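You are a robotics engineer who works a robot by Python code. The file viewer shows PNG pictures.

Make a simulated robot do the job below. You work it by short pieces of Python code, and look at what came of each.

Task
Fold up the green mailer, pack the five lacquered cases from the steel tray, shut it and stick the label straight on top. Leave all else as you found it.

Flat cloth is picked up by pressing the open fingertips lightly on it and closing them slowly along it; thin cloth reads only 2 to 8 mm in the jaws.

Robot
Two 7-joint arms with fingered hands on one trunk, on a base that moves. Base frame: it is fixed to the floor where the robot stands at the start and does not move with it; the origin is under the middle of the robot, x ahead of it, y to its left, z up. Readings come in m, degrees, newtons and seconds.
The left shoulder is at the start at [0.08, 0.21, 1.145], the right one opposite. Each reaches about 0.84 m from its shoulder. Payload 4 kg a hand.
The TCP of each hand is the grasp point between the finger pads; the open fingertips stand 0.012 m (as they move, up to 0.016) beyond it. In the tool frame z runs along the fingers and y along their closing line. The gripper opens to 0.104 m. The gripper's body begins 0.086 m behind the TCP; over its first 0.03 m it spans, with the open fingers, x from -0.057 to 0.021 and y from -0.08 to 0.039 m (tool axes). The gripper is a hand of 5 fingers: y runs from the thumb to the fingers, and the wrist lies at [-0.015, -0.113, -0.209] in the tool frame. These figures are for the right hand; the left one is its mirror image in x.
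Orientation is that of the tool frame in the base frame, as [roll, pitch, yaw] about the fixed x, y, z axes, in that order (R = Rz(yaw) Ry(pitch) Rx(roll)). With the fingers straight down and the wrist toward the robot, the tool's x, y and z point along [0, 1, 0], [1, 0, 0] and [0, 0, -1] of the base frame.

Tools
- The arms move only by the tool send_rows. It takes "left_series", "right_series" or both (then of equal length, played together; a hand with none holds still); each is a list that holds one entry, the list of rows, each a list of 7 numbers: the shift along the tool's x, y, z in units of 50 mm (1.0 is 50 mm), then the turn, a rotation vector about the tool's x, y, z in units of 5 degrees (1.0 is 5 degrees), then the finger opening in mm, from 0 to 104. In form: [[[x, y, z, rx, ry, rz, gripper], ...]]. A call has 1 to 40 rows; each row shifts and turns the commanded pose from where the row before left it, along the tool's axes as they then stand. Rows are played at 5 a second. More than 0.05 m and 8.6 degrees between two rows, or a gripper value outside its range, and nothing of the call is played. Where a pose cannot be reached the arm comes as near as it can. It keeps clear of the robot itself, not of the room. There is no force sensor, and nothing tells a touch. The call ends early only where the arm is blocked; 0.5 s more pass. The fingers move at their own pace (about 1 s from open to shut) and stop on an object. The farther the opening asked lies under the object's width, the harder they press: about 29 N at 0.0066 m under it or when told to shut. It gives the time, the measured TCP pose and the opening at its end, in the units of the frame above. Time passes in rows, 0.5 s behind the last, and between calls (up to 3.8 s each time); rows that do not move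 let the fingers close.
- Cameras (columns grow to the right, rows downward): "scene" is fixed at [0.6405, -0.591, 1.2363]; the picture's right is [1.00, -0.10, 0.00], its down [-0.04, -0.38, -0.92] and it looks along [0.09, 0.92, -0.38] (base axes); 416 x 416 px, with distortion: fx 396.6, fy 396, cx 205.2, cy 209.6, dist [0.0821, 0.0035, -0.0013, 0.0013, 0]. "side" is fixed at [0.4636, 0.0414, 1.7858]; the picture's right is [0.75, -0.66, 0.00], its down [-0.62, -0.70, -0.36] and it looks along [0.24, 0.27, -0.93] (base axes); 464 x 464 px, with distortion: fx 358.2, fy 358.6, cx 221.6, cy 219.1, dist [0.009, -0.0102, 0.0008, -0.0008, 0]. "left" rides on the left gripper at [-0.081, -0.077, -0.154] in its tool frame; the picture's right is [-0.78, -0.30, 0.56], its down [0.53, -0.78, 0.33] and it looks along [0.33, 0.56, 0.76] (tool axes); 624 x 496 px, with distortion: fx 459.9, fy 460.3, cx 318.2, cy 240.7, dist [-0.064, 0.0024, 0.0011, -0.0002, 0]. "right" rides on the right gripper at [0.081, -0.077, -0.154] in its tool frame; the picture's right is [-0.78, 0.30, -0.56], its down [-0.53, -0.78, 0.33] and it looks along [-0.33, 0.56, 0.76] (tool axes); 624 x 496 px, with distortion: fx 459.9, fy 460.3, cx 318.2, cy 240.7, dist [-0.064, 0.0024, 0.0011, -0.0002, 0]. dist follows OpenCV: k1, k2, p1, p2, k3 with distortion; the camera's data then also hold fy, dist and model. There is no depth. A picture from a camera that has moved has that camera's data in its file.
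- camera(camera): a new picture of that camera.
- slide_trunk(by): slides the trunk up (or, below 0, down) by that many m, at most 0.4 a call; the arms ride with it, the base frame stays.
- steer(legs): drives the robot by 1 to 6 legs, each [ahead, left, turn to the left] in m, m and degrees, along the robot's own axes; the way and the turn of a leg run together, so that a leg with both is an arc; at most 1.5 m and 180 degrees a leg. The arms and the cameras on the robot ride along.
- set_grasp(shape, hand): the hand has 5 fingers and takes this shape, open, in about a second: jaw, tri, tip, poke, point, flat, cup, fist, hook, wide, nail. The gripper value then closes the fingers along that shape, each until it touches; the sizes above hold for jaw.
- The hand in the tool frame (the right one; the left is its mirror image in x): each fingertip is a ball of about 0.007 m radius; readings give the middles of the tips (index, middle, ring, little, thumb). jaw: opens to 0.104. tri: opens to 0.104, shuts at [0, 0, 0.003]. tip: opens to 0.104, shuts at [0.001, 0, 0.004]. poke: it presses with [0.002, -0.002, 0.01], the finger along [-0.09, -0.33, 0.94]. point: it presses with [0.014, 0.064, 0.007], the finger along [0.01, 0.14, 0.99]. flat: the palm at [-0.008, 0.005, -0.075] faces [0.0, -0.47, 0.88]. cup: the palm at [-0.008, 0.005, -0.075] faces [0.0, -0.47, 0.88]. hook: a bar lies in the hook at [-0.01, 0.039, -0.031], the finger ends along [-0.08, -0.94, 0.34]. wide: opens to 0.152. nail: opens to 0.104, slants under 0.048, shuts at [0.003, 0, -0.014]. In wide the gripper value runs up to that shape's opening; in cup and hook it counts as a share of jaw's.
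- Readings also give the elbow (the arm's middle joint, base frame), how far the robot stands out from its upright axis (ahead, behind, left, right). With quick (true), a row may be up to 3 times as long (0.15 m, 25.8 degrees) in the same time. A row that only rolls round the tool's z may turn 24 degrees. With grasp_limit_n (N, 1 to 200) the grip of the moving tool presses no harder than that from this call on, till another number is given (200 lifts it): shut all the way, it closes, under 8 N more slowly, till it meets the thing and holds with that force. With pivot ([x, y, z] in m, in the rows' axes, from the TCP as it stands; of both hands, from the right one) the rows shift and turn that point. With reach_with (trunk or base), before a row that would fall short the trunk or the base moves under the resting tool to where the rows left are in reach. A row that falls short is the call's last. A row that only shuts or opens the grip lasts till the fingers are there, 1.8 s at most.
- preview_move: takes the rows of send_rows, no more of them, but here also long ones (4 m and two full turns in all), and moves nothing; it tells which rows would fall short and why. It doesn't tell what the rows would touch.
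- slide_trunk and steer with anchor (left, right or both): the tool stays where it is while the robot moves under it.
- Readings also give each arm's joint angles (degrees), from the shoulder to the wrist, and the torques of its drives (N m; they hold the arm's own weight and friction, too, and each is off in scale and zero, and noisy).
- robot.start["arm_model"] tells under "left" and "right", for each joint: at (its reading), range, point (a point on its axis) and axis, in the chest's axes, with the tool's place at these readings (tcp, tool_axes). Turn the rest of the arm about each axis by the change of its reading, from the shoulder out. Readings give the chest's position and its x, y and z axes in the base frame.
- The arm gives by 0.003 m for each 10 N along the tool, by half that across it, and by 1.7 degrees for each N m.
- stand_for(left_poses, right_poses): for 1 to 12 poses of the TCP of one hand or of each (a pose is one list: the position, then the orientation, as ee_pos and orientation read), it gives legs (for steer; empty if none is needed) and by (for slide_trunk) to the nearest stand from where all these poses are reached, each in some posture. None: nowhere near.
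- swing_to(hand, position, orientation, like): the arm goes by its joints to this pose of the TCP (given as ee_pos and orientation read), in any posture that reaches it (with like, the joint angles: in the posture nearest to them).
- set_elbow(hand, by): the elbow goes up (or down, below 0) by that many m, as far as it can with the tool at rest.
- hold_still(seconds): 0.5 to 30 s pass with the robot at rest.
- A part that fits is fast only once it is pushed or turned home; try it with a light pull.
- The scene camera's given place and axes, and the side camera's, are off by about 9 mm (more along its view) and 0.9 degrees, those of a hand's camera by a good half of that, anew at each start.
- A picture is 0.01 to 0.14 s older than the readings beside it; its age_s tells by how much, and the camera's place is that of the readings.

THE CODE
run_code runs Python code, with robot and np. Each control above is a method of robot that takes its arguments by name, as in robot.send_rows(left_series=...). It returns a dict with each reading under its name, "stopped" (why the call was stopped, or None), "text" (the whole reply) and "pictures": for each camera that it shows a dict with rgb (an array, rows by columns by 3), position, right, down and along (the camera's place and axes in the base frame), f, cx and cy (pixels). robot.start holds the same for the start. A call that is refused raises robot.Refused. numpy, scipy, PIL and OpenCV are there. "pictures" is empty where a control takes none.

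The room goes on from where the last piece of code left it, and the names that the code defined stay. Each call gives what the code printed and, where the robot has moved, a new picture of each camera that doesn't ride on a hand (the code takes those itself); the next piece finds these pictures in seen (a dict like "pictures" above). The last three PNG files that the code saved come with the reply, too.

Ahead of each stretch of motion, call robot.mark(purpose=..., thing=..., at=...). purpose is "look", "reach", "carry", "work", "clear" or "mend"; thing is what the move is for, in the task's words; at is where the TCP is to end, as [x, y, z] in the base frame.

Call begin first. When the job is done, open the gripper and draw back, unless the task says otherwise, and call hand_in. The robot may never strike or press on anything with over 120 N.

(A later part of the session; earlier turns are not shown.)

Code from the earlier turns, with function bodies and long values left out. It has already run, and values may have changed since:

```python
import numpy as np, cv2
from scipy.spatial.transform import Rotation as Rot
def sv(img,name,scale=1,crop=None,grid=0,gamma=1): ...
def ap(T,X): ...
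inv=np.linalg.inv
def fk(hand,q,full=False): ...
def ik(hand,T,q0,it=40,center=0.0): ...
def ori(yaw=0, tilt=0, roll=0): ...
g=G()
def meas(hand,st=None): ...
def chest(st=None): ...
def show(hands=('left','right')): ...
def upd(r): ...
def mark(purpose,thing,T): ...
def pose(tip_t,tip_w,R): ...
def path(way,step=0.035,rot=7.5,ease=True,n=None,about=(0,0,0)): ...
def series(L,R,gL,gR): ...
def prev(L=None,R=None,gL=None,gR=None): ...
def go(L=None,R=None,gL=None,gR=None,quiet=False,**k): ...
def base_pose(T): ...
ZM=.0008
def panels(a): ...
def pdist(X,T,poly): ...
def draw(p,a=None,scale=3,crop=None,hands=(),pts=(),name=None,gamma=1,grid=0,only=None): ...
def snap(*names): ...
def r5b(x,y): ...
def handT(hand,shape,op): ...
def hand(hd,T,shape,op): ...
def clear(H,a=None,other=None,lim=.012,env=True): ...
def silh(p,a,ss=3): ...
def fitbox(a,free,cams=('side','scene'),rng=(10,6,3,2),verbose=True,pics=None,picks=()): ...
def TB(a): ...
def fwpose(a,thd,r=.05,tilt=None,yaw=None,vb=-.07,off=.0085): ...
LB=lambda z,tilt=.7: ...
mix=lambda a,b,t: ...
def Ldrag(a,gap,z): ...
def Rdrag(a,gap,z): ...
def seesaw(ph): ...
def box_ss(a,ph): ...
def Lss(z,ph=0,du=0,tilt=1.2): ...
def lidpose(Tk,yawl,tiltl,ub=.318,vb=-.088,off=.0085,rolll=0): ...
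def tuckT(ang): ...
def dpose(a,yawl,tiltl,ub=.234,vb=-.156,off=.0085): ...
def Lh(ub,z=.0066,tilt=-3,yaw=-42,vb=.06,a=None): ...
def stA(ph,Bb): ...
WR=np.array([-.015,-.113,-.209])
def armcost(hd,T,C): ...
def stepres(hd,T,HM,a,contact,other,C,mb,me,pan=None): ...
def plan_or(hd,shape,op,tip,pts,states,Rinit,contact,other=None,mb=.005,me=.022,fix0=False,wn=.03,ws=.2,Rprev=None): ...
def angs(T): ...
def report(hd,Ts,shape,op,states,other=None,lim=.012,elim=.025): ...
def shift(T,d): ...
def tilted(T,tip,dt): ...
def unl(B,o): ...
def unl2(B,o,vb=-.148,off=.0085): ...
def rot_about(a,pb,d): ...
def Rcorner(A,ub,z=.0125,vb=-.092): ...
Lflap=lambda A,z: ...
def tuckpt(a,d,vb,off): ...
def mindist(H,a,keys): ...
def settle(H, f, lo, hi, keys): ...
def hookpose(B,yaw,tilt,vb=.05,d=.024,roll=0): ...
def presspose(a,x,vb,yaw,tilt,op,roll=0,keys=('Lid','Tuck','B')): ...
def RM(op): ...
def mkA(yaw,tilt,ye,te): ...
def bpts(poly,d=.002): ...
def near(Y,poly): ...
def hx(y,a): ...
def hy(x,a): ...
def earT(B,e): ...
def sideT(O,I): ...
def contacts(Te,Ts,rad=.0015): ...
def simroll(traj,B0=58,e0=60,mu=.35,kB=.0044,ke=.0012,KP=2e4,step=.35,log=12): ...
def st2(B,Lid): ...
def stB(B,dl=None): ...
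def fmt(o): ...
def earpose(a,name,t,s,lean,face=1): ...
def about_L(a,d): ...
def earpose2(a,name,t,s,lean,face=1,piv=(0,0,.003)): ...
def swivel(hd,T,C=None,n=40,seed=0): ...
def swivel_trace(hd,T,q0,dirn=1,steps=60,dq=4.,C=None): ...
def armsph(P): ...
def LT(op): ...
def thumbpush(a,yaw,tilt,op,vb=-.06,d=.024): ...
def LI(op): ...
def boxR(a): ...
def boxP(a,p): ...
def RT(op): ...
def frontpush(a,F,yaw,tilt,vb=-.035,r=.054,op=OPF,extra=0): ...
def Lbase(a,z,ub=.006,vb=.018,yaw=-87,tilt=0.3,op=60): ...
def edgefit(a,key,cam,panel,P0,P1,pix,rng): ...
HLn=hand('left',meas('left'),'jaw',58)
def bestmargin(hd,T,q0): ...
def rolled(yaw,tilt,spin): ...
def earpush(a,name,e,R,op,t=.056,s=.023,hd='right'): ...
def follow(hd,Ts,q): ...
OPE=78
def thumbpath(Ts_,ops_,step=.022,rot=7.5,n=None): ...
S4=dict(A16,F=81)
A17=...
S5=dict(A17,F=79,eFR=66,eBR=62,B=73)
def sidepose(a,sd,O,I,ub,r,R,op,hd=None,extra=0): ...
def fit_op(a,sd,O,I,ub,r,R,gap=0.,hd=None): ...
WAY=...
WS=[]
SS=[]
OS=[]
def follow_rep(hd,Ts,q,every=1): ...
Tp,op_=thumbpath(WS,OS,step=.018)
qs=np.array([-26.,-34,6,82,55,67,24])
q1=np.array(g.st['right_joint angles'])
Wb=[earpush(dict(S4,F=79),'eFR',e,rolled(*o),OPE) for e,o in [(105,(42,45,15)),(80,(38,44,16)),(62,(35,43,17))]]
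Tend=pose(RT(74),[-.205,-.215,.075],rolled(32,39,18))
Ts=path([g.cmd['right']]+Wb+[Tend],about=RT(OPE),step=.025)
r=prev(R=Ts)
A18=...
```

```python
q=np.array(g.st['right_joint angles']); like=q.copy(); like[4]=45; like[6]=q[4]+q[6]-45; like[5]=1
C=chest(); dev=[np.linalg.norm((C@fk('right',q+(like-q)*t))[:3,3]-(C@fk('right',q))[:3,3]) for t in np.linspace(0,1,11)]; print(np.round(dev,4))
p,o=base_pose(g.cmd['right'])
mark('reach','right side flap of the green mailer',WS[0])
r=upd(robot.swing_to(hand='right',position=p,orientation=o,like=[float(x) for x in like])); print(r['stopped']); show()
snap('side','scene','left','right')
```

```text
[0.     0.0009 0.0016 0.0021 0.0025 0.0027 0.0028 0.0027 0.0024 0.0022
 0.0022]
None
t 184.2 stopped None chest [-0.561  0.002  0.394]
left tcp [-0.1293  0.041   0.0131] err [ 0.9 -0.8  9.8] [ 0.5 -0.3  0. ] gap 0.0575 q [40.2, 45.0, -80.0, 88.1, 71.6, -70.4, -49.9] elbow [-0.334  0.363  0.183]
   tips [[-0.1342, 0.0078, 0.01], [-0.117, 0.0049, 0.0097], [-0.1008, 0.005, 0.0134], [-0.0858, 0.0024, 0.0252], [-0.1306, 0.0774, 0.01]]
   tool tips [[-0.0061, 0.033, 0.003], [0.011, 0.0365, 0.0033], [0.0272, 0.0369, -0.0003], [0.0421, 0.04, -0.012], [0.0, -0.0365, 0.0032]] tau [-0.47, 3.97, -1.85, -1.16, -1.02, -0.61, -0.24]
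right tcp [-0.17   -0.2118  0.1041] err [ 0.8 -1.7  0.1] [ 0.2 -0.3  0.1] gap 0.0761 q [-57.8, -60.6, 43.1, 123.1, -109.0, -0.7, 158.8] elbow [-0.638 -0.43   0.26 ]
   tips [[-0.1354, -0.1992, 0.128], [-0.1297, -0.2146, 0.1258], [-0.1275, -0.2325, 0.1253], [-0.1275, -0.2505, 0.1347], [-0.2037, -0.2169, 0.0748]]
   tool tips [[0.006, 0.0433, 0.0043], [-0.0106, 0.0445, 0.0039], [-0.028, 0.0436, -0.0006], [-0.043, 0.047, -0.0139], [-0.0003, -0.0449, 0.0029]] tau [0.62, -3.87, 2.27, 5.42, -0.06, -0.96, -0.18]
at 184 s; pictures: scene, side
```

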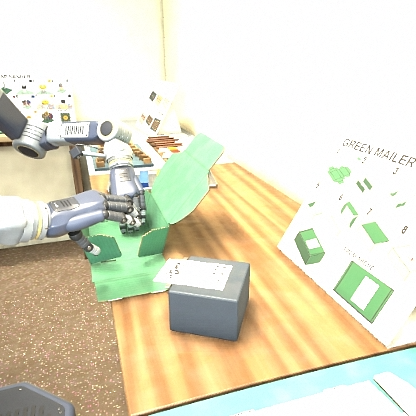

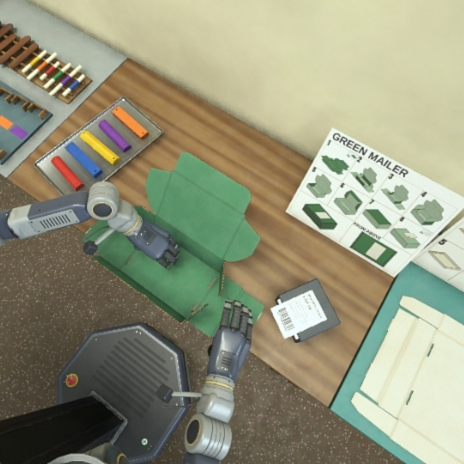

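```python
print(r['text'][-700:])
S5=dict(A18,F=75.5,eFR=72,eBR=62,B=72.8)
q=np.array(g.st['right_joint angles'])
def jointpath_clear(hd,qa,qb,op,a,other,n=21):
    C=chest(); worst={}; P=[]
    for t in np.linspace(0,1,n):
        T=C@fk(hd,qa+(qb-qa)*t); P.append(T[:3,3])
        for k,v in clear(hand(hd,T,'jaw',op),a,other,lim=.08).items():
            if k not in worst or v[-1]<worst[k][-1]: worst[k]=v
    P=np.array(P); d=P[-1]-P[0]; s=np.clip((P-P[0])@d/(d@d),0,1); return round(float(np.linalg.norm(P-P[0]-s[:,None]*d,axis=1).max()),3),round(float(min(P[0,2],P[-1,2])-P[:,2].min()),3),dict(sorted(worst.items(),key=lambda kv:kv[1][-1])[:3])
for p,o in [([-.245,-.24,.05],(20,58,40)),([-.26,-.25,.04],(12,68,50)),([-.27,-.26,.02],(6,78,58)),([-.24,-.235,.06],(22,52,35))]:
    T=pose(RT(72),p,rolled(*o)); print(p,o)
    for q0_ in ([-45,-50,25,112,50,30,10],[-25,-40,5,105,50,40,20],[-55,-55,25,110,60,40,10]):
        qb,e,m=ik('right',inv(chest())@T,q0_,30); print('   ',qb.round(0),round(e,4),jointpath_clear('right',q,qb,74,S5,HLn))
```

```text
_pos: [0.5259, 0.1032, 0.9251]
right_orientation: [142.1, -11.3, 121.0]
right_finger_gap: 0.0761
right_shape: jaw
right_fingertips: [[0.006, 0.0433, 0.0043], [-0.0106, 0.0445, 0.0039], [-0.028, 0.0436, -0.0006], [-0.043, 0.047, -0.0139], [-0.0003, -0.0449, 0.0029]]
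right_joint angles: [-57.8, -60.6, 43.1, 123.1, -109.0, -0.7, 158.8]
right_joint torques: [0.62, -3.87, 2.27, 5.42, -0.06, -0.96, -0.18]
right_elbow: [0.1196, -0.2148, 1.081]
trunk travel left (down, up): [-0.59, 0.25]
robot x, y, heading: [0.0979, 0.2265, 13.1]
stands out: [0.494, 0.27, 0.436, 0.505]
chest position: [0.0968, 0.2229, 1.2148]
chest axes: [[0.9748, 0.2229, 0.0004], [-0.2229, 0.9748, 0.0006], [-0.0002, -0.0007, 1.0]]
[-0.245, -0.24, 0.05] (20, 58, 40)
    [-30. -58.  18. 114.  44.  33.  11.] 0.0 (0.081, 0.025, {'eFR': ('i3', 19.1), 'OR': ('t3', 39.8), 'MR': ('t3', 41.2)})
    [-29. -58.  18. 114.  41.  32.  13.] 0.0 (0.078, 0.026, {'eFR': ('i3', 22.4), 'OR': ('t3', 39.8), 'MR': ('t3', 40.9)})
    [-36. -60.  17. 114.  52.  36.   5.] 0.0 (0.093, 0.024, {'eFR': ('i3', 10.0), 'F': ('i3', 34.4), 'OR': ('t3', 40.6)})
[-0.26, -0.25, 0.04] (12, 68, 50)
    [-25. -56.   9. 106.  49.  50.  15.] 0.0 (0.118, 0.029, {'eFR': ('i3', 0.3), 'F': ('i3', 9.7), 'OR': ('r3', 34.3)})
    [-23. -55.   9. 106.  47.  49.  17.] 0.0 (0.114, 0.03, {'eFR': ('i3', 4.6), 'F': ('i3', 13.5), 'OR': ('r3', 33.4)})
    [-35. -57.   8. 106.  59.  57.   9.] 0.0 (0.138, 0.026, {'eFR': ('i3', -6.9), 'F': ('i3', -2.1), 'OR': ('r3', 36.6)})
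[-0.27, -0.26, 0.02] (6, 78, 58)
    [-26. -50.   3.  94.  54.  68.  24.] 0.0 (0.148, 0.022, {'eFR': ('m3', -7.1), 'F': ('m3', -7.0), 'OR': ('r3', 12.3)})
    [-19. -50.   4.  94.  48.  64.  27.] 0.0 (0.136, 0.025, {'eFR': ('i3', -6.4), 'F': ('i3', -6.4), 'OR': ('r3', 9.1)})
    [-39. -50.   2.  94.  65.  76.  18.] 0.0 (0.172, 0.017, {'F': ('i2', -8.7), 'eFR': ('m2', -8.4), 'OR': ('r3', 17.7)})
[-0.24, -0.235, 0.06] (22, 52, 35)
    [-31. -59.  22. 119.  44.  22.   6.] 0.0 (0.056, 0.02, {'eFR': ('i3', 36.9), 'OR': ('t3', 44.9), 'MR': ('t3', 45.8)})
    [-30. -58.  22. 119.  40.  21.   9.] 0.0001 (0.053, 0.021, {'eFR': ('i3', 40.0), 'OR': ('t3', 44.8), 'IR': ('t3', 45.5)})
    [-36. -61.  22. 119.  53.  25.  -1.] 0.0 (0.066, 0.02, {'eFR': ('i3', 28.5), 'OR': ('t3', 45.3), 'MR': ('t3', 46.4)})
at 184 s; pictures: none, as the robot has not moved
```

```python
T=pose(RT(74),[-.248,-.24,.062],rolled(19,54,37))
qb,e,m=ik('right',inv(chest())@T,[-28,-56,20,118,42,24,8],30); print(qb.round(0),e,m,jointpath_clear('right',q,qb,74,S5,HLn))
p,o=base_pose(T)
try:
    r=upd(robot.swing_to(hand='right',position=p,orientation=o,like=[float(x) for x in qb])); print(r['stopped'],r['text'][:200]); g.cmd['right']=T; show()
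except robot.Refused as ex: print('refused',ex)
```

```text
[-24. -59.  19. 119.  38.  24.  11.] 3.292796978779178e-05 7.037899265047457 (0.059, 0.027, {'eFR': ('i3', 39.9), 'OR': ('t3', 44.9), 'IR': ('t3', 45.4)})
None time: 188.1
left_ee_pos: [0.5083, 0.3586, 0.8341]
left_orientation: [-179.9, -0.3, 15.1]
left_finger_gap: 0.0573
left_shape: jaw
left_fingertips: [[-0.0056, 0.0342, 0.0029], [0.011, 0.0365, 0.0033], [
t 188.1 stopped None chest [-0.561  0.002  0.394]
left tcp [-0.1295  0.041   0.0131] err [ 0.7 -0.8  9.8] [ 0.4 -0.3  0. ] gap 0.0573 q [40.1, 44.9, -80.0, 88.1, 71.6, -70.4, -49.9] elbow [-0.334  0.363  0.183]
   tips [[-0.1338, 0.0066, 0.0101], [-0.1172, 0.0049, 0.0098], [-0.101, 0.0051, 0.0135], [-0.086, 0.0025, 0.0253], [-0.1308, 0.0775, 0.01]]
   tool tips [[-0.0056, 0.0342, 0.0029], [0.011, 0.0365, 0.0033], [0.0272, 0.0369, -0.0003], [0.0421, 0.04, -0.012], [0.0, -0.0365, 0.0032]] tau [-0.95, 4.16, -1.8, -0.89, -1.08, -0.74, -0.17]
right tcp [-0.222  -0.26    0.0918] err [-0.8 -0.6 -0.8] [ 0.1 -0.2  0.1] gap 0.0761 q [-24.2, -59.3, 19.4, 118.7, 36.2, 24.2, 13.9] elbow [-0.728 -0.31   0.257]
   tips [[-0.1907, -0.2716, 0.1203], [-0.1914, -0.2866, 0.1132], [-0.1966, -0.3026, 0.1067], [-0.2057, -0.3206, 0.1094], [-0.2485, -0.2408, 0.0609]]
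   tool tips [[0.006, 0.0433, 0.0043], [-0.0106, 0.0445, 0.0039], [-0.028, 0.0436, -0.0006], [-0.043, 0.047, -0.0139], [-0.0003, -0.0449, 0.0029]] tau [1.07, -2.86, 1.35, 6.16, -0.29, 1.26, -0.19]
at 188 s; pictures: scene, side
```

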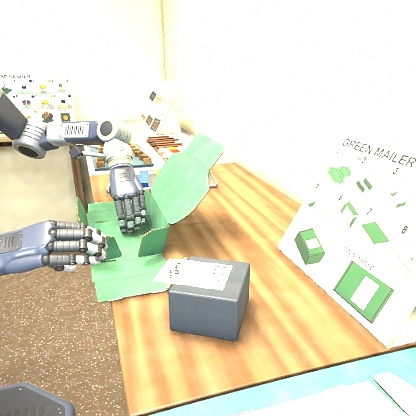

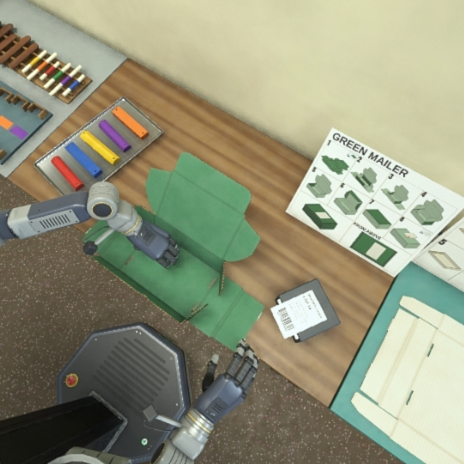

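```python
snap('side','scene','left','right')
A19=fitbox(S5,['u','v','yaw'],cams=('side','scene','left','right'),rng=(4,3,2))
S5=dict(A19)
def buildside(a,sd,WAY):
    WS=[];SS=[];OS=[]
    for O,I,ub,r_,R,op in WAY:
        if op is None: op=fit_op(a,sd,O,I,ub,r_,R,gap=.012 if I<90 else .0005)
        T,b=sidepose(a,sd,O,I,ub,r_,R,op); WS.append(T); SS.append(b); OS.append(float(op))
    return WS,SS,OS
WAY=[(0,0,-.0595,.048,rolled(3,82,60),72),(12,8,-.0595,.049,rolled(2,80,68),72),(30,12,-.045,.05,rolled(0,75,82),72),(60,12,-.025,.05,ori(-90,-3,62),72),(90,12,-.008,.05,ori(-90,-5,52),72)]
WS,SS,OS=buildside(S5,'R',WAY)
report('right',WS,'jaw',OS,SS,HLn,lim=.012)
s0_=shift(WS[0],[0,0,-.004]); s1_=shift(WS[0],[-.028,0,-.003])
Ts=path([g.cmd['right'],s1_,s0_],about=RT(72),step=.025); TsU=path([s0_]+WS,about=RT(72),step=.018)
report('right',Ts,'jaw',72,[S5]*len(Ts),HLn,lim=.012)
r=prev(R=Ts+TsU)
if 'short' not in r['text']:
    mark('reach','right side flap of the green mailer',s0_)
    go(R=Ts,gR=72); snap('right','scene','side')
    draw(g.pics['right'],S5,3,(150,220,480,496),name='a.png',gamma=.6,only=['OR','MR','IR'])
    draw(g.pics['scene'],S5,8,(50,240,170,330),name='b.png',gamma=1.3)
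```

```text
fit {'u': (-139.7, 0.1), 'v': (-13.1, 0.2), 'yaw': (-0.4, 0.0)} [('side', 275, 0.86), ('scene', 168, 1.05), ('left', 10, 1.11), ('right', 92, 0.92)]
0 (-11, 74, 59) {'IR': ('t3', -0.0), 'table': ('t3', 3.7)}
1 (-22, 65, 66) {'IR': ('t3', -0.0)}
2 (-62, 27, 73) {'IR': ('t2', -0.1)}
3 (-90, -3, 62) {'IR': ('t2', -0.0)}
4 (-90, -5, 52) {'IR': ('t3', -0.2)}
0 (-6, 49, 31) {}
1 (-7, 52, 35) {}
2 (-9, 56, 40) {}
3 (-10, 60, 44) {}
4 (-11, 65, 49) {}
5 (-11, 69, 54) {}
6 (-11, 74, 59) {}
7 (-11, 74, 59) {'IR': ('t3', 5.6)}
8 (-11, 74, 59) {'IR': ('t3', 4.0), 'table': ('r3', 2.3)}
preview: every row is in reach
right fingertips at the last pose, as now bent (base frame): [[0.557, 0.108, 0.948], [0.547, 0.105, 0.934], [0.534, 0.102, 0.923], [0.515, 0.095, 0.92], [0.528, 0.192, 0.948]]
t 190.4 stopped None chest [-0.561  0.002  0.393]
right tcp [-0.1994 -0.2918  0.009 ] err [-0.6  0.9  0.4] [ 0.1 -0.1 -0.1] gap 0.074 q [-13.6, -32.5, 3.7, 81.3, 45.7, 62.7, 29.5] elbow [-0.656 -0.245  0.156]
   tips [[-0.1911, -0.3254, 0.0353], [-0.1923, -0.334, 0.0201], [-0.1982, -0.3435, 0.0065], [-0.2131, -0.3534, -0.0035], [-0.1999, -0.2546, -0.0124]]
   tool tips [[0.0065, 0.0429, 0.0032], [-0.011, 0.0427, 0.0038], [-0.028, 0.0436, -0.0006], [-0.043, 0.0456, -0.0144], [0.0003, -0.0427, 0.004]] tau [1.05, -0.57, -0.11, 5.56, -0.7, 1.12, -0.3]
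at 190 s; pictures: scene, side, a.png, b.png
```

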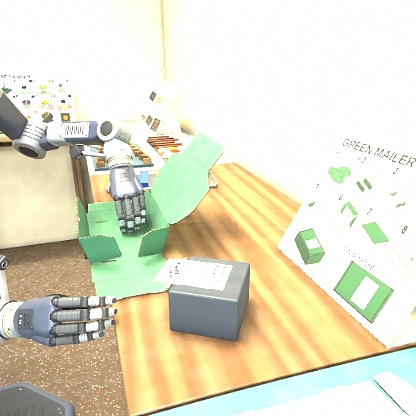

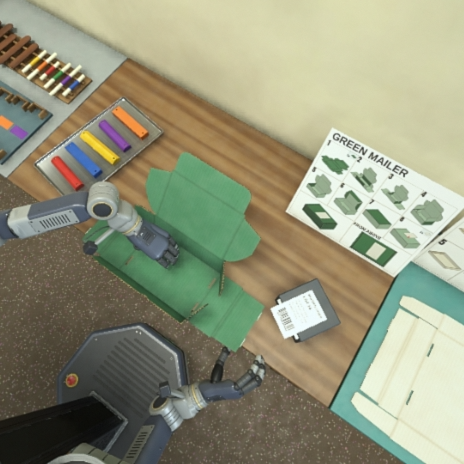

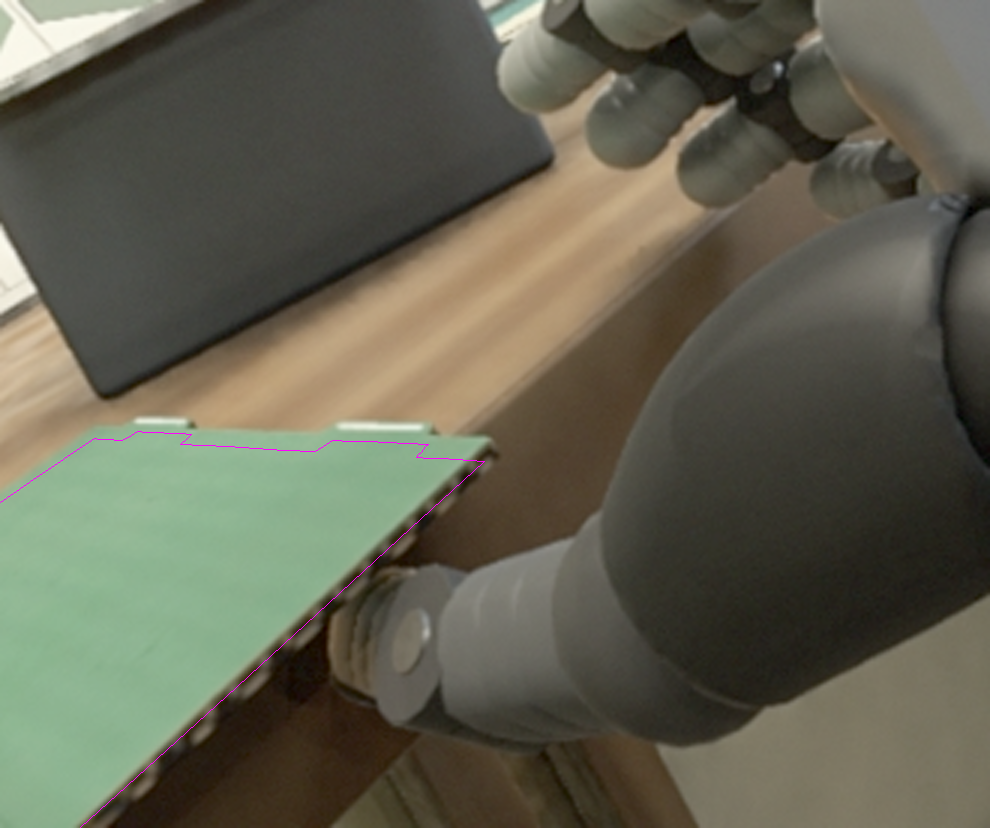

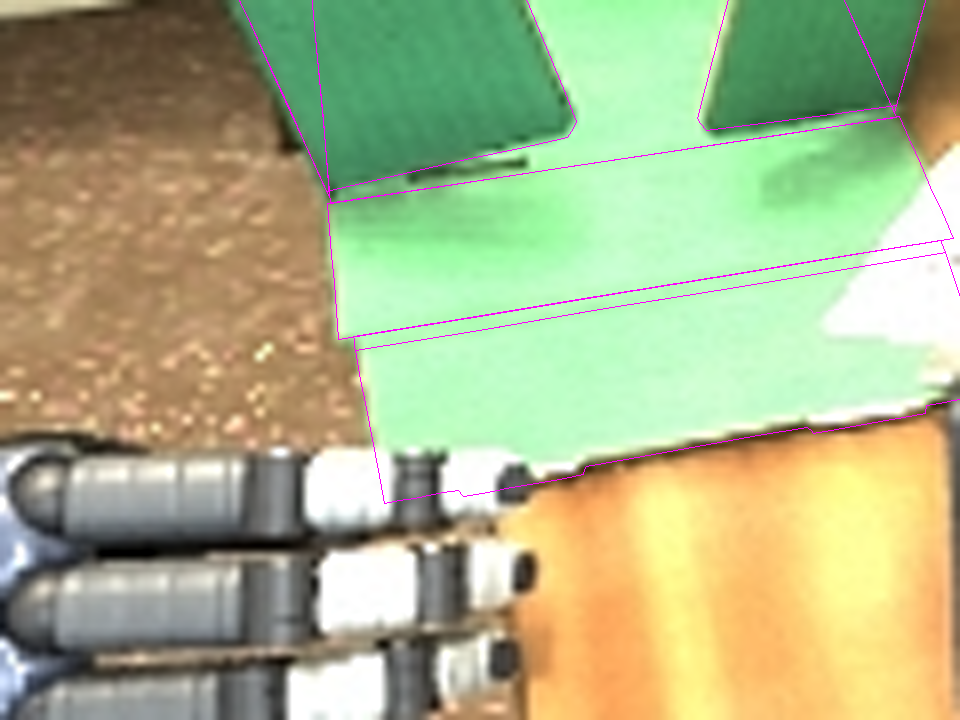

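```python
mark('work','right side wall of the green mailer',TsU[-1])
go(R=TsU,gR=72); snap('right','scene','side','left')
A20=fitbox(dict(SS[-1],F=74,B=72),['u','v','yaw','B','F','OR','IR'],cams=('side','scene','left'),rng=(6,4,3,2))
draw(g.pics['scene'],A20,6,(50,150,210,310),name='b.png',gamma=1.3)
draw(g.pics['side'],A20,4,(70,150,290,370),name='a.png')
sv(np.hstack([np.array(draw(g.pics[c],A20,1)) for c in ('left','right')]),'c.png')
```

```text
t 193.9 stopped None chest [-0.561  0.003  0.396]
right tcp [-0.1493 -0.1717  0.1272] err [-1.4 -0.5  0.8] [-0.2  0.1 -0.1] gap 0.072 q [27.5, -17.0, -59.1, 123.6, 114.0, 81.5, -57.5] elbow [-0.578 -0.178  0.108]
   tips [[-0.1402, -0.2142, 0.1282], [-0.1506, -0.214, 0.114], [-0.1645, -0.2152, 0.1033], [-0.1844, -0.2182, 0.0999], [-0.1486, -0.1288, 0.1271]]
   tool tips [[0.0065, 0.0429, 0.0032], [-0.011, 0.0427, 0.0038], [-0.028, 0.0436, -0.0006], [-0.043, 0.0456, -0.0144], [0.0003, -0.0427, 0.004]] tau [-0.48, 0.97, -1.15, 5.14, -0.96, -0.64, -0.24]
fit {'u': (-139.2, 0.3), 'v': (-15.7, 0.2), 'yaw': (0.4, 0.1), 'B': (61.0, 0.2), 'F': (73.4, 0.3), 'OR': (87.0, 0.6), 'IR': (19.8, 2.5)} [('side', 245, 0.96), ('scene', 158, 0.98), ('left', 29, 0.57)]
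at 194 s; pictures: scene, side, b.png, a.png, c.png
```

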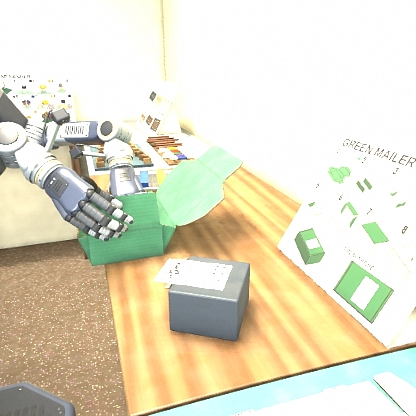

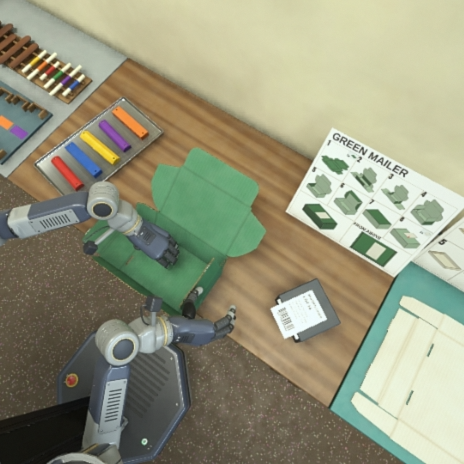

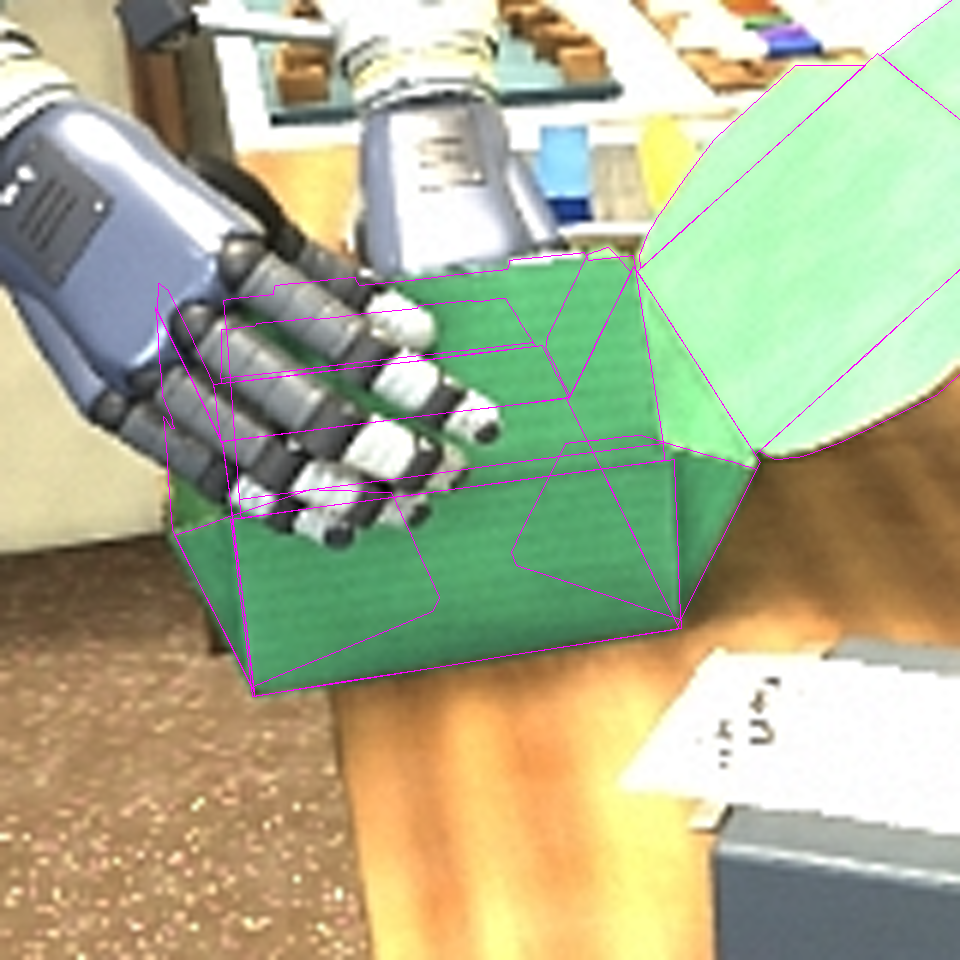

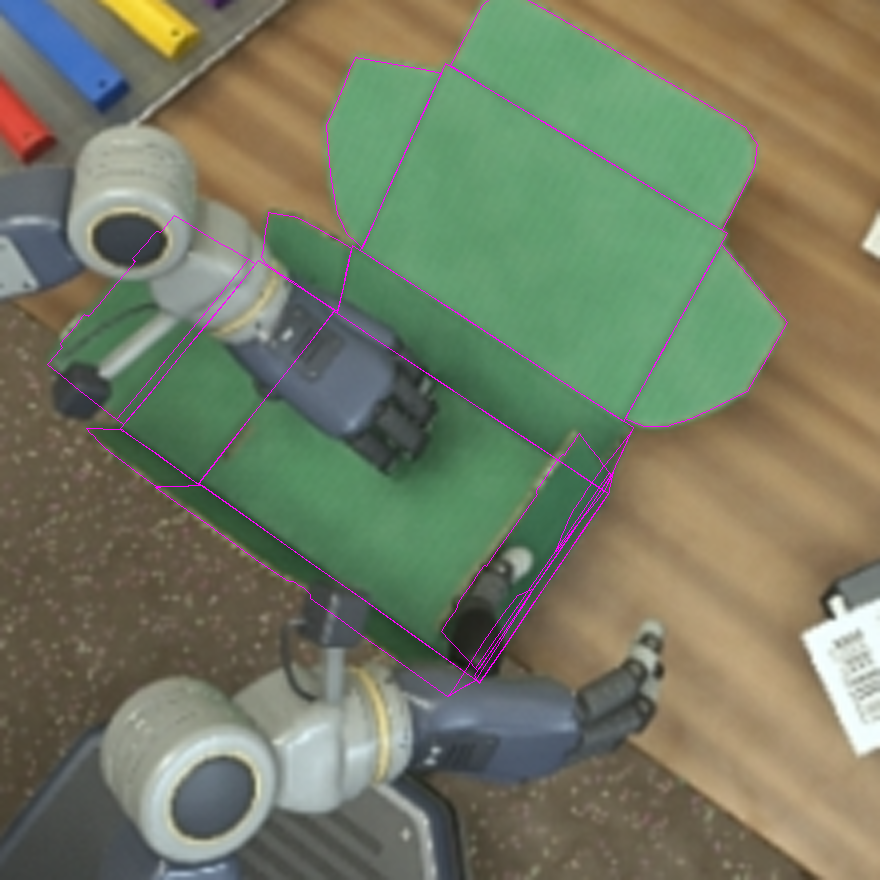

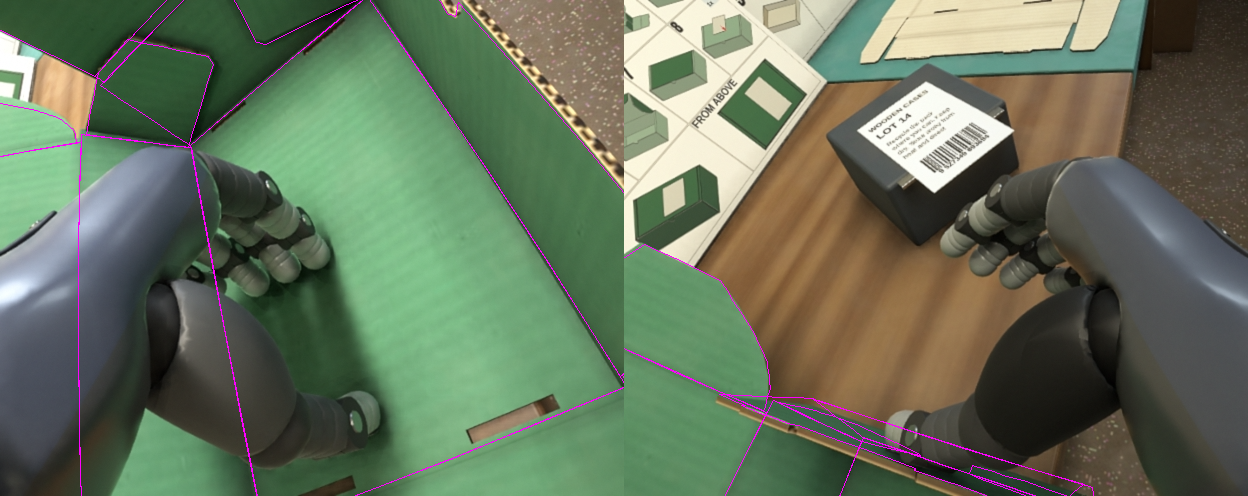

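```python
A20=fitbox(dict(A20,eFR=89,eBR=89),['u','v','yaw','B','F','OR','IR'],cams=('side','scene','left','right'),rng=(3,2))
print(clear(hand('right',meas('right'),'jaw',72),A20,lim=.01,env=False))
S6=dict(A20,OR=88,IR=16)
def two(A,B,lean,hd='right'):
    """thumb tip at A, index tip at B; lean 0: fingers down; >0: wrist to the right of the line A->B"""
    A,B=np.array(A,float),np.array(B,float); d=np.linalg.norm(B-A); sx=1 if hd=='right' else -1
    op=float(np.clip((np.sqrt(max(d*d-.006**2,1e-8))-.015)*1e3,0,104))
    y=(B-A)/d; dn=np.array([0,0,-1.]); dn-=y*(dn@y); dn/=np.linalg.norm(dn); z=Rot.from_rotvec(y*np.radians(lean)).as_matrix()@dn
    R=np.stack([np.cross(y,z),y,z],1); t=np.array([sx*.006,.015+op/1000,.0014]); t/=np.linalg.norm(t)
    R=R@Rot.align_vectors([[0,1,0]],[t])[0].as_matrix()
    return pose(RT(op),A,R),op
def onp(a,k,x,y,off=.0083): return ap(panels(a)[k][0],[x,y,ZM-off])
def flap(a,ub,r,off=.0083): return onp(a,'IR',ub,-(.194+r),off) if r>0 else onp(a,'OR',ub,-(.1875+r),off)
def seq(lean):
    K=[]
    def add(A,B,l,st): T,op=two(A,B,l); K.append((T,op,st))
    a=S6; A=flap(a,.015,.04); add(A,A+boxR(a)@[.066,-.058,-.018],lean-12,a)
    A=flap(a,.04,.026); add(A,onp(a,'Lid',.164,-.135,.018),lean-3,a)
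    A=flap(a,.048,.022); add(A,onp(a,'Lid',.162,-.106,.012),lean,a)
    for B_,L_ in ((70,-21),(81,-20),(92,-19)):
        b=dict(a,B=B_,Lid=L_); add(flap(a,.048-(B_-61)*.0003,.022),onp(b,'Lid',.160,-.106),lean,b)
    return K
for lean in (60,70,80,88):
    K=seq(lean); print('lean',lean,[round(k[1]) for k in K],'wrist',ap(K[2][0],WR).round(3))
    report('right',[k[0] for k in K],'jaw',[k[1] for k in K],[k[2] for k in K],HLn,lim=.006,elim=.04)
    Ts,ops=thumbpath([g.cmd['right']]+[k[0] for k in K],[72]+[k[1] for k in K],step=.02)
    r=robot.preview_move(**series(None,Ts,None,ops)[0]); print(len(Ts),r['text'][:260].split('\n')[0]); print(follow('right',Ts,np.array(g.st['right_joint angles'])))
```

```text
fit {'u': (-139.0, 0.3), 'v': (-15.7, 0.2), 'yaw': (0.4, 0.1), 'B': (61.1, 0.2), 'F': (73.3, 0.3), 'OR': (89.9, 0.2), 'IR': (12.9, 1.4)} [('side', 245, 0.97), ('scene', 159, 0.54), ('left', 28, 0.7), ('right', 76, 0.15)]
{'IR': ('t3', -1.6)}
lean 60 [74, 91, 76, 62, 49, 37] wrist [-0.077 -0.327  0.217]
0 (-59, -20, 46) {'IR': ('t3', 0.7)}
1 (-44, -42, 47) {'IR': ('t3', 0.5), 'DR': ('i2', 2.8), 'disp': ('palm', 25.7), 'label': ('palm', 33.8)}
2 (-28, -44, 50) {'Lid': ('i3', 4.2), 'IR': ('t3', 0.1), 'DR': ('i1', -9.6), 'disp': ('palm', 39.7)}
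3 (-24, -41, 51) {'Lid': ('i3', 0.6), 'IR': ('t3', -0.0), 'DR': ('i1', -7.2)}
4 (-20, -39, 52) {'B': ('m3', 4.0), 'Lid': ('i3', 0.6), 'eBR': ('m3', 4.0), 'IR': ('t3', -0.1), 'DR': ('i3', 0.7)}
5 (-19, -40, 51) {'B': ('m3', 1.5), 'Lid': ('i3', 0.6), 'eBR': ('m3', 1.8), 'OR': ('m3', -0.4), 'MR': ('m3', 2.7), 'IR': ('t3', -0.2), 'DR': ('i3', 0.7)}
17 right hand would fall short: row 6, 7, 8, 9, 10, 11, 12, 13, 14, 15 (row 6: joint 5 at its end (1 is at the shoulder); short by 0.009 m and 7.0 degrees; another posture of the arm reaches the last pose; with reach_with the robot looks for a place from which th
(array([ 107.        ,  -42.00967896,  -96.71502768,  102.01926644,
        164.        ,  115.        , -172.        ]), np.float64(0.2639), 0)
lean 70 [74, 91, 76, 62, 49, 37] wrist [-0.088 -0.343  0.186]
0 (-65, -25, 55) {'IR': ('t3', 0.7)}
1 (-56, -52, 54) {'IR': ('t3', 0.5), 'DR': ('i2', 5.7), 'disp': ('palm', 26.1), 'label': ('palm', 20.5)}
2 (-40, -55, 56) {'Lid': ('i3', 4.2), 'IR': ('t3', 0.1), 'DR': ('i1', -3.6), 'disp': ('palm', 24.0), 'label': ('wrist', 30.6)}
3 (-37, -52, 58) {'B': ('m3', 5.6), 'Lid': ('i3', 0.6), 'eBR': ('m3', 5.7), 'IR': ('t3', -0.0), 'DR': ('i3', 0.7), 'disp': ('palm', 27.0), 'label': ('wrist', 32.4)}
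4 (-33, -50, 59) {'B': ('m3', 3.0), 'Lid': ('i3', 0.6), 'eBR': ('m3', 3.1), 'IR': ('t3', -0.1), 'DR': ('i3', 0.7), 'disp': ('palm', 29.8), 'label': ('palm', 34.2)}
5 (-31, -52, 57) {'B': ('m3', 0.1), 'Lid': ('i3', 0.6), 'eBR': ('m3', 0.3), 'OR': ('r3', -2.6), 'MR': ('m3', 3.0), 'IR': ('t3', -0.2), 'DR': ('m3', 0.6), 'disp': ('palm', 32.8), 'label': ('palm', 36.4)}
16 right hand would fall short: row 5, 6, 7, 8, 9, 10, 11, 12, 13, 14 (row 5: joint 5 at its end (1 is at the shoulder); short by 0.005 m and 4.0 degrees; another posture of the arm reaches the last pose; with reach_with the robot looks for a place from which the
(array([-107.        ,  -54.97832123,   90.43527315,   76.10992094,
        114.01039199,  -61.45267252,   17.86424931]), np.float64(0.0985), 0)
lean 80 [74, 91, 76, 62, 49, 37] wrist [-0.101 -0.354  0.153]
0 (-75, -35, 63) {'IR': ('t3', 0.7)}
1 (-72, -66, 59) {'IR': ('t3', 0.5), 'disp': ('palm', 26.0), 'label': ('palm', 15.5)}
2 (-58, -70, 61) {'Lid': ('i3', 4.3), 'IR': ('t3', 0.1), 'DR': ('i1', 3.2), 'disp': ('wrist', 12.1), 'label': ('wrist', 6.3)}
3 (-54, -68, 63) {'B': ('m3', 4.9), 'Lid': ('i3', 0.6), 'eBR': ('m3', 5.7), 'IR': ('t3', -0.0), 'DR': ('i3', 0.7), 'disp': ('wrist', 16.9), 'label': ('wrist', 8.2)}
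4 (-51, -67, 64) {'B': ('r3', 1.7), 'Lid': ('i3', 0.6), 'eBR': ('r3', 1.7), 'IR': ('t3', -0.1), 'DR': ('i3', 0.7), 'disp': ('wrist', 20.6), 'label': ('wrist', 10.2)}
5 (-48, -68, 62) {'B': ('r3', -2.4), 'Lid': ('m3', 0.2), 'eBR': ('r3', -2.4), 'OR': ('r3', -7.3), 'MR': ('m3', 4.1), 'IR': ('t3', -0.2), 'DR': ('m3', -0.2), 'disp': ('wrist', 23.5), 'label': ('wrist', 13.9)}
17 right hand would fall short: row 9, 10, 11, 12 (row 9: joint 2, 5 at its end (1 is at the shoulder); short by 0.005 m and 4.0 degrees; another posture of the arm reaches the last pose; with reach_with the robot looks for a place from which the rows are in reac
(array([-107.        ,  -51.11995471,   90.34474839,   71.93977189,
        121.386957  ,  -62.43703494,   14.63869948]), np.float64(0.0814), 0)
lean 88 [74, 91, 76, 62, 49, 37] wrist [-0.112 -0.358  0.126]
0 (-88, -47, 69) {'IR': ('t3', 0.7)}
1 (-87, -80, 62) {'IR': ('t3', 0.5), 'disp': ('palm', 25.4), 'label': ('wrist', 15.0)}
2 (-74, -85, 62) {'Lid': ('i3', 4.3), 'IR': ('t3', 0.1), 'DR': ('i3', 4.3), 'disp': ('wrist', 1.2), 'label': ('wrist', -12.6)}
3 (-72, -85, 64) {'B': ('m3', 4.4), 'Lid': ('i3', 0.6), 'eBR': ('r3', 5.0), 'IR': ('t3', -0.0), 'DR': ('i3', 0.7), 'disp': ('wrist', 4.2), 'label': ('wrist', -10.5)}
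4 (-69, -84, 66) {'B': ('r3', -0.4), 'Lid': ('i3', 0.6), 'eBR': ('r3', -0.4), 'IR': ('t3', -0.1), 'DR': ('i3', 0.7), 'disp': ('wrist', 6.1), 'label': ('wrist', -8.1)}
5 (-66, -84, 64) {'B': ('r3', -6.7), 'Lid': ('m3', -1.3), 'eBR': ('r3', -6.7), 'OR': ('r3', -5.6), 'MR': ('m3', 5.5), 'IR': ('t3', -0.2), 'DR': ('m3', -0.9), 'disp': ('wrist', 8.3), 'label': ('wrist', -4.5)}
17 right hand would fall short: row 14, 15 (row 14: joint 1 at its end (1 is at the shoulder); short by 0.005 m and 4.0 degrees; another posture of the arm reaches the last pose; with reach_with the robot looks for a place from which the rows are in reach)
(array([-107.        ,  -47.85148901,   90.35208695,   68.76904001,
        126.85043474,  -63.5513578 ,   12.59580992]), np.float64(0.0706), 0)
at 194 s; pictures: scene, side
```

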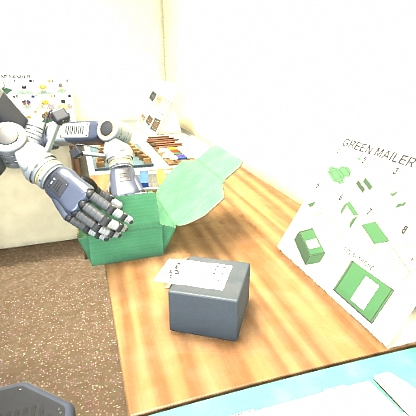

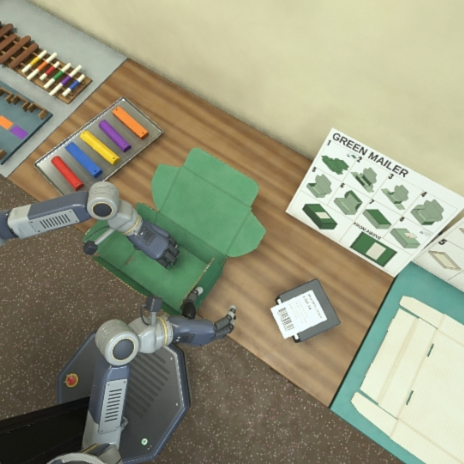

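```python
src=open('lib8.py').read().replace("step=.35,log=12)","step=.35,log=12,fB=.012,Bs=None,visc=.3)").replace("q=np.array([B0,e0],float)","q=np.array(Bs or [B0,e0],float)").replace("+.012*r*np.hypot","+fB*r*np.hypot").replace("x[1]**2)*.3","x[1]**2)*visc"); exec(src)
for mu_ in (.3,.45,.6,.8,1.0):
    for ke in (.0012,.002):
        o=[simroll([(20,0),(90,0)],B0=B0_,e0=e0_,Bs=[Bs_,e0_],mu=mu_,ke=ke,kB=kB,log=200,step=.3,visc=.05)[-1][2] for B0_,Bs_,e0_,kB in ((75,72.8,61,.0038),(77,75.5,71,.0044))]
        print(mu_,ke,o)
```

```text
0.3 0.0012 [71, 75]
0.3 0.002 [69, 74]
0.45 0.0012 [70, 75]
0.45 0.002 [67, 73]
0.6 0.0012 [68, 74]
0.6 0.002 [65, 72]
0.8 0.0012 [66, 73]
0.8 0.002 [63, 71]
1.0 0.0012 [64, 72]
1.0 0.002 [61, 70]
at 194 s; pictures: none, as the robot has not moved
```

```python
S6=dict(A20,OR=89.5,IR=13.5)
def arm(A,yaw,slope,d,a=None): return A+boxR(a or S6)@(d*np.array([np.cos(np.radians(yaw))*np.cos(np.radians(slope)),np.sin(np.radians(yaw))*np.cos(np.radians(slope)),np.sin(np.radians(slope))]))
def seqC(l2=93,s2=2):
    K=[]
    def add(A,B,l,st): T,op=two(A,B,l); K.append((T,op,st))
    a=S6
    A=flap(a,.002,.046); add(A,arm(A,-72,0,.09),76,a)
    A=flap(a,.015,.04); add(A,arm(A,-55,s2,.097),l2,a)
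    A=flap(a,.035,.033); add(A,arm(A,-36,-5,.108),l2-3,a)
    A=flap(a,.048,.028); add(A,arm(A,-21,-12,.113),80,a)
    A=flap(a,.05,.028); add(A,onp(a,'DR',.186,-.134,.013),75,a)
    for B_,L_ in ((70,-18),(81,-13),(92,-8)):
        b=dict(a,B=B_,Lid=L_); add(flap(a,.05-(B_-61)*.0003,.028+(B_-61)*.0001),onp(b,'DR',.184,-.132),75,b)
    return K
for l2,s2 in ((90,0),(95,4),(100,6)):
    K=seqC(l2,s2); print('lean',l2,[round(k[1]) for k in K],'wrist',[ap(k[0],WR).round(2).tolist() for k in K[1:5]])
    if l2==95: report('right',[k[0] for k in K],'jaw',[k[1] for k in K],[k[2] for k in K],HLn,lim=.008,elim=.04)
    Ts,ops=thumbpath([g.cmd['right']]+[k[0] for k in K],[72]+[k[1] for k in K],step=.02,rot=6.5)
    r=robot.preview_move(**series(None,Ts,None,ops)[0]); print(len(Ts),r['text'][:260].split('\n')[0]); follow_rep('right',Ts,np.array(g.st['right_joint angles']),3)
```

```text
lean 90 [75, 82, 93, 98, 89, 69, 50, 31] wrist [[-0.33, -0.2, 0.11], [-0.28, -0.27, 0.12], [-0.21, -0.31, 0.14], [-0.17, -0.33, 0.17]]
21 right hand would fall short: row 17 (row 17: joint 1, 7 at its end (1 is at the shoulder); short by 0.003 m and 3.0 degrees; another posture of the arm reaches the last pose; with reach_with the robot looks for a place from which the rows are in reach)
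0 [ 26. -19. -55. 123. 114.  76. -56.] 0.0 24 [-0.59 -0.18  0.12]
3 [ 14. -30. -33. 121. 107.  44. -37.] 0.0 26 [-0.64 -0.18  0.14]
6 [  9. -30. -14. 113.  90.  15.  -6.] 0.0 34 [-0.65 -0.19  0.15]
9 [-35. -26.  26. 105.  59.   5.  46.] 0.0 40 [-0.61 -0.29  0.13]
12 [-86. -44.  59.  98.  62.   4.  71.] 0.0 21 [-0.51 -0.42  0.19]
15 [-107.  -65.   60.   90.    8.   10.  147.] 0.0031 0 [-0.42 -0.48  0.28]
18 [-101.  -61.   63.   95.  -24.   12.  164.] 0.0 5 [-0.45 -0.47  0.26]
lean 95 [75, 82, 93, 98, 89, 69, 50, 31] wrist [[-0.33, -0.2, 0.08], [-0.28, -0.27, 0.1], [-0.21, -0.31, 0.14], [-0.17, -0.33, 0.17]]
0 (-87, -14, 76) {'IR': ('t3', 0.9)}
1 (120, 175, 85) {'IR': ('t3', 0.9)}
2 (-140, -103, 82) {'IR': ('t3', 0.9), 'disp': ('m1', 31.9), 'label': ('palm', 18.0)}
3 (-77, -56, 72) {'IR': ('t3', 0.8), 'DR': ('i3', 2.3), 'disp': ('palm', 21.2), 'label': ('palm', 19.2)}
4 (-59, -52, 66) {'IR': ('t3', 0.6), 'DR': ('i2', -2.9), 'disp': ('palm', 25.2), 'label': ('palm', 18.2)}
5 (-51, -42, 70) {'IR': ('t3', 0.4), 'DR': ('i2', -3.1), 'disp': ('palm', 31.1), 'label': ('palm', 23.2)}
6 (-43, -31, 72) {'IR': ('t3', 0.2), 'DR': ('i3', 0.6), 'disp': ('palm', 38.2), 'label': ('palm', 29.0)}
7 (-43, -25, 73) {'IR': ('t3', 0.0), 'DR': ('m3', -1.1), 'label': ('palm', 36.5)}
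22 right hand would fall short: row 18 (row 18: joint 1, 7 at its end (1 is at the shoulder); short by 0.003 m and 3.0 degrees; another posture of the arm reaches the last pose; with reach_with the robot looks for a place from which the rows are in reach)
0 [ 25. -19. -55. 123. 114.  76. -55.] 0.0 24 [-0.59 -0.18  0.12]
3 [ 14. -30. -32. 120. 107.  43. -37.] 0.0 27 [-0.64 -0.18  0.14]
6 [  4. -30. -13. 112.  78.  19.   6.] 0.0 35 [-0.65 -0.2   0.14]
9 [-35. -26.  22. 102.  45.  18.  59.] 0.0 40 [-0.61 -0.29  0.13]
12 [-77. -37.  54.  97.  39.   9.  89.] 0.0 29 [-0.54 -0.39  0.16]
15 [-102.  -60.   60.   93.   32.    7.  118.] 0.0 5 [-0.44 -0.47  0.25]
18 [-107.  -65.   64.   89.  -20.   16.  170.] 0.0061 0 [-0.42 -0.48  0.28]
21 [-93. -56.  59. 102. -20.   3. 154.] 0.0 10 [-0.49 -0.46  0.24]
lean 100 [75, 82, 93, 98, 89, 69, 50, 31] wrist [[-0.33, -0.2, 0.06], [-0.28, -0.27, 0.08], [-0.21, -0.31, 0.14], [-0.17, -0.33, 0.17]]
24 right hand would fall short: row 20 (row 20: joint 1, 7 at its end (1 is at the shoulder); short by 0.004 m and 3.0 degrees; another posture of the arm reaches the last pose; with reach_with the robot looks for a place from which the rows are in reach)
0 [ 26. -19. -55. 123. 114.  76. -56.] 0.0 24 [-0.59 -0.18  0.12]
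3 [ 14. -29. -33. 121. 108.  44. -38.] 0.0 26 [-0.64 -0.18  0.14]
6 [  5. -30. -14. 112.  78.  22.   6.] 0.0 35 [-0.65 -0.2   0.15]
9 [-31. -25.  15.  98.  42.  31.  60.] 0.0 41 [-0.61 -0.28  0.13]
12 [-62. -29.  44.  95.  30.  18.  90.] 0.0 37 [-0.57 -0.34  0.14]
15 [-89. -45.  60.  94.  27.   8. 110.] 0.0 18 [-0.5  -0.43  0.19]
18 [-107.  -65.   61.   90.    5.   11.  149.] 0.0037 0 [-0.42 -0.48  0.28]
21 [-101.  -60.   63.   95.  -23.   12.  164.] 0.0 6 [-0.45 -0.47  0.26]
at 194 s; pictures: scene, side
```

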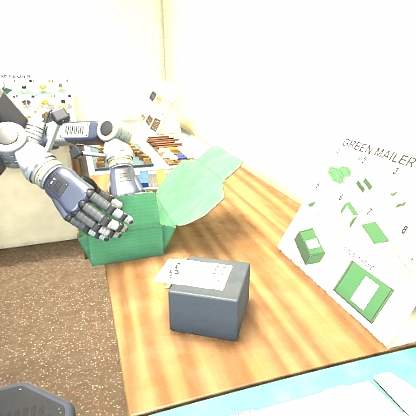

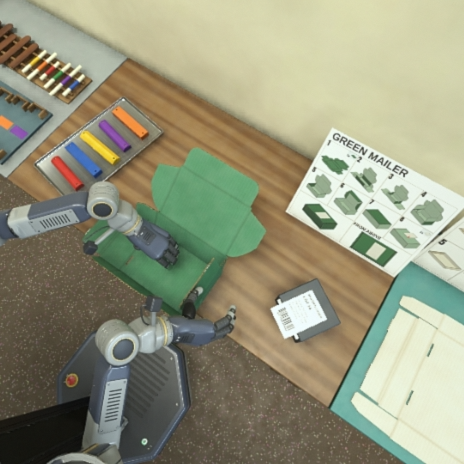

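```python
def seqC(l1,l2,l3,s2=0,s3=-5):
    K=[]
    def add(A,B,l,st): T,op=two(A,B,l); K.append((T,op,st))
    a=S6
    A=flap(a,.002,.046); add(A,arm(A,-72,0,.09),l1,a)
    A=flap(a,.015,.04); add(A,arm(A,-55,s2,.097),l2,a)
    A=flap(a,.035,.033); add(A,arm(A,-36,s3,.108),l3,a)
    A=flap(a,.048,.028); add(A,arm(A,-22,-13,.113),78,a)
    A=flap(a,.05,.028); add(A,onp(a,'DR',.186,-.134,.015),75,a)
    for B_,L_ in ((70,-18),(81,-13),(92,-8)):
        b=dict(a,B=B_,Lid=L_); add(flap(a,.05-(B_-61)*.0003,.028+(B_-61)*.0001),onp(b,'DR',.184,-.132),75,b)
    return K
Ttest=pose([0,0,0],[-.13,-.16,.12],ori(40,10,35))
q1=np.array(g.st['right_joint angles'])
for l1,l2,l3 in ((74,86,86),(72,82,84),(76,88,82),(70,80,80),(78,90,78),(72,84,78),(68,78,76),(80,92,84)):
    K=seqC(l1,l2,l3)
    Ts,ops=thumbpath([g.cmd['right']]+[k[0] for k in K],[72]+[k[1] for k in K],step=.02,rot=6.5); Tt=path([Ts[-1],Ttest])
    r=robot.preview_move(**series(None,Ts+Tt,None,ops)[0]); o=follow('right',Ts,q1); print((l1,l2,l3),len(Ts),len(Tt),r['text'][:140].split('\n')[0],'| mine',o[0].round(0),o[1:])
```

```text
(74, 86, 86) 21 11 every row is in reach | mine [-84. -44.  65. 102.  93. -16.  29.] (np.float64(0.0), 4)
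(72, 82, 84) 20 11 every row is in reach | mine [-89. -50.  62. 102. 105.  -8.  23.] (np.float64(0.0), 2)
(76, 88, 82) 21 11 every row is in reach | mine [ -9.  -5.  28. 102.  67. -58.  17.] (np.float64(0.0), 24)
(70, 80, 80) 20 11 every row is in reach | mine [-90. -52.  61. 102. 111.  -7.  19.] (np.float64(0.0), 1)
(78, 90, 78) 21 11 every row is in reach | mine [-10.  -5.  29. 102.  67. -58.  17.] (np.float64(0.0), 24)
(72, 84, 78) 20 11 every row is in reach | mine [-90. -52.  61. 102. 112.  -6.  18.] (np.float64(0.0), 2)
(68, 78, 76) 19 11 every row is in reach | mine [-91. -53.  61. 102. 117.  -5.  14.] (np.float64(0.0), 1)
(80, 92, 84) 22 11 right hand would fall short: row 18 (row 18: joint 1, 2, 7 at its end (1 is at the shoulder); short by 0.005 m and 5.0 degrees; another post | mine [-57. -13.  68. 102.  73. -48.  22.] (np.float64(0.0), 4)
at 194 s; pictures: scene, side
```

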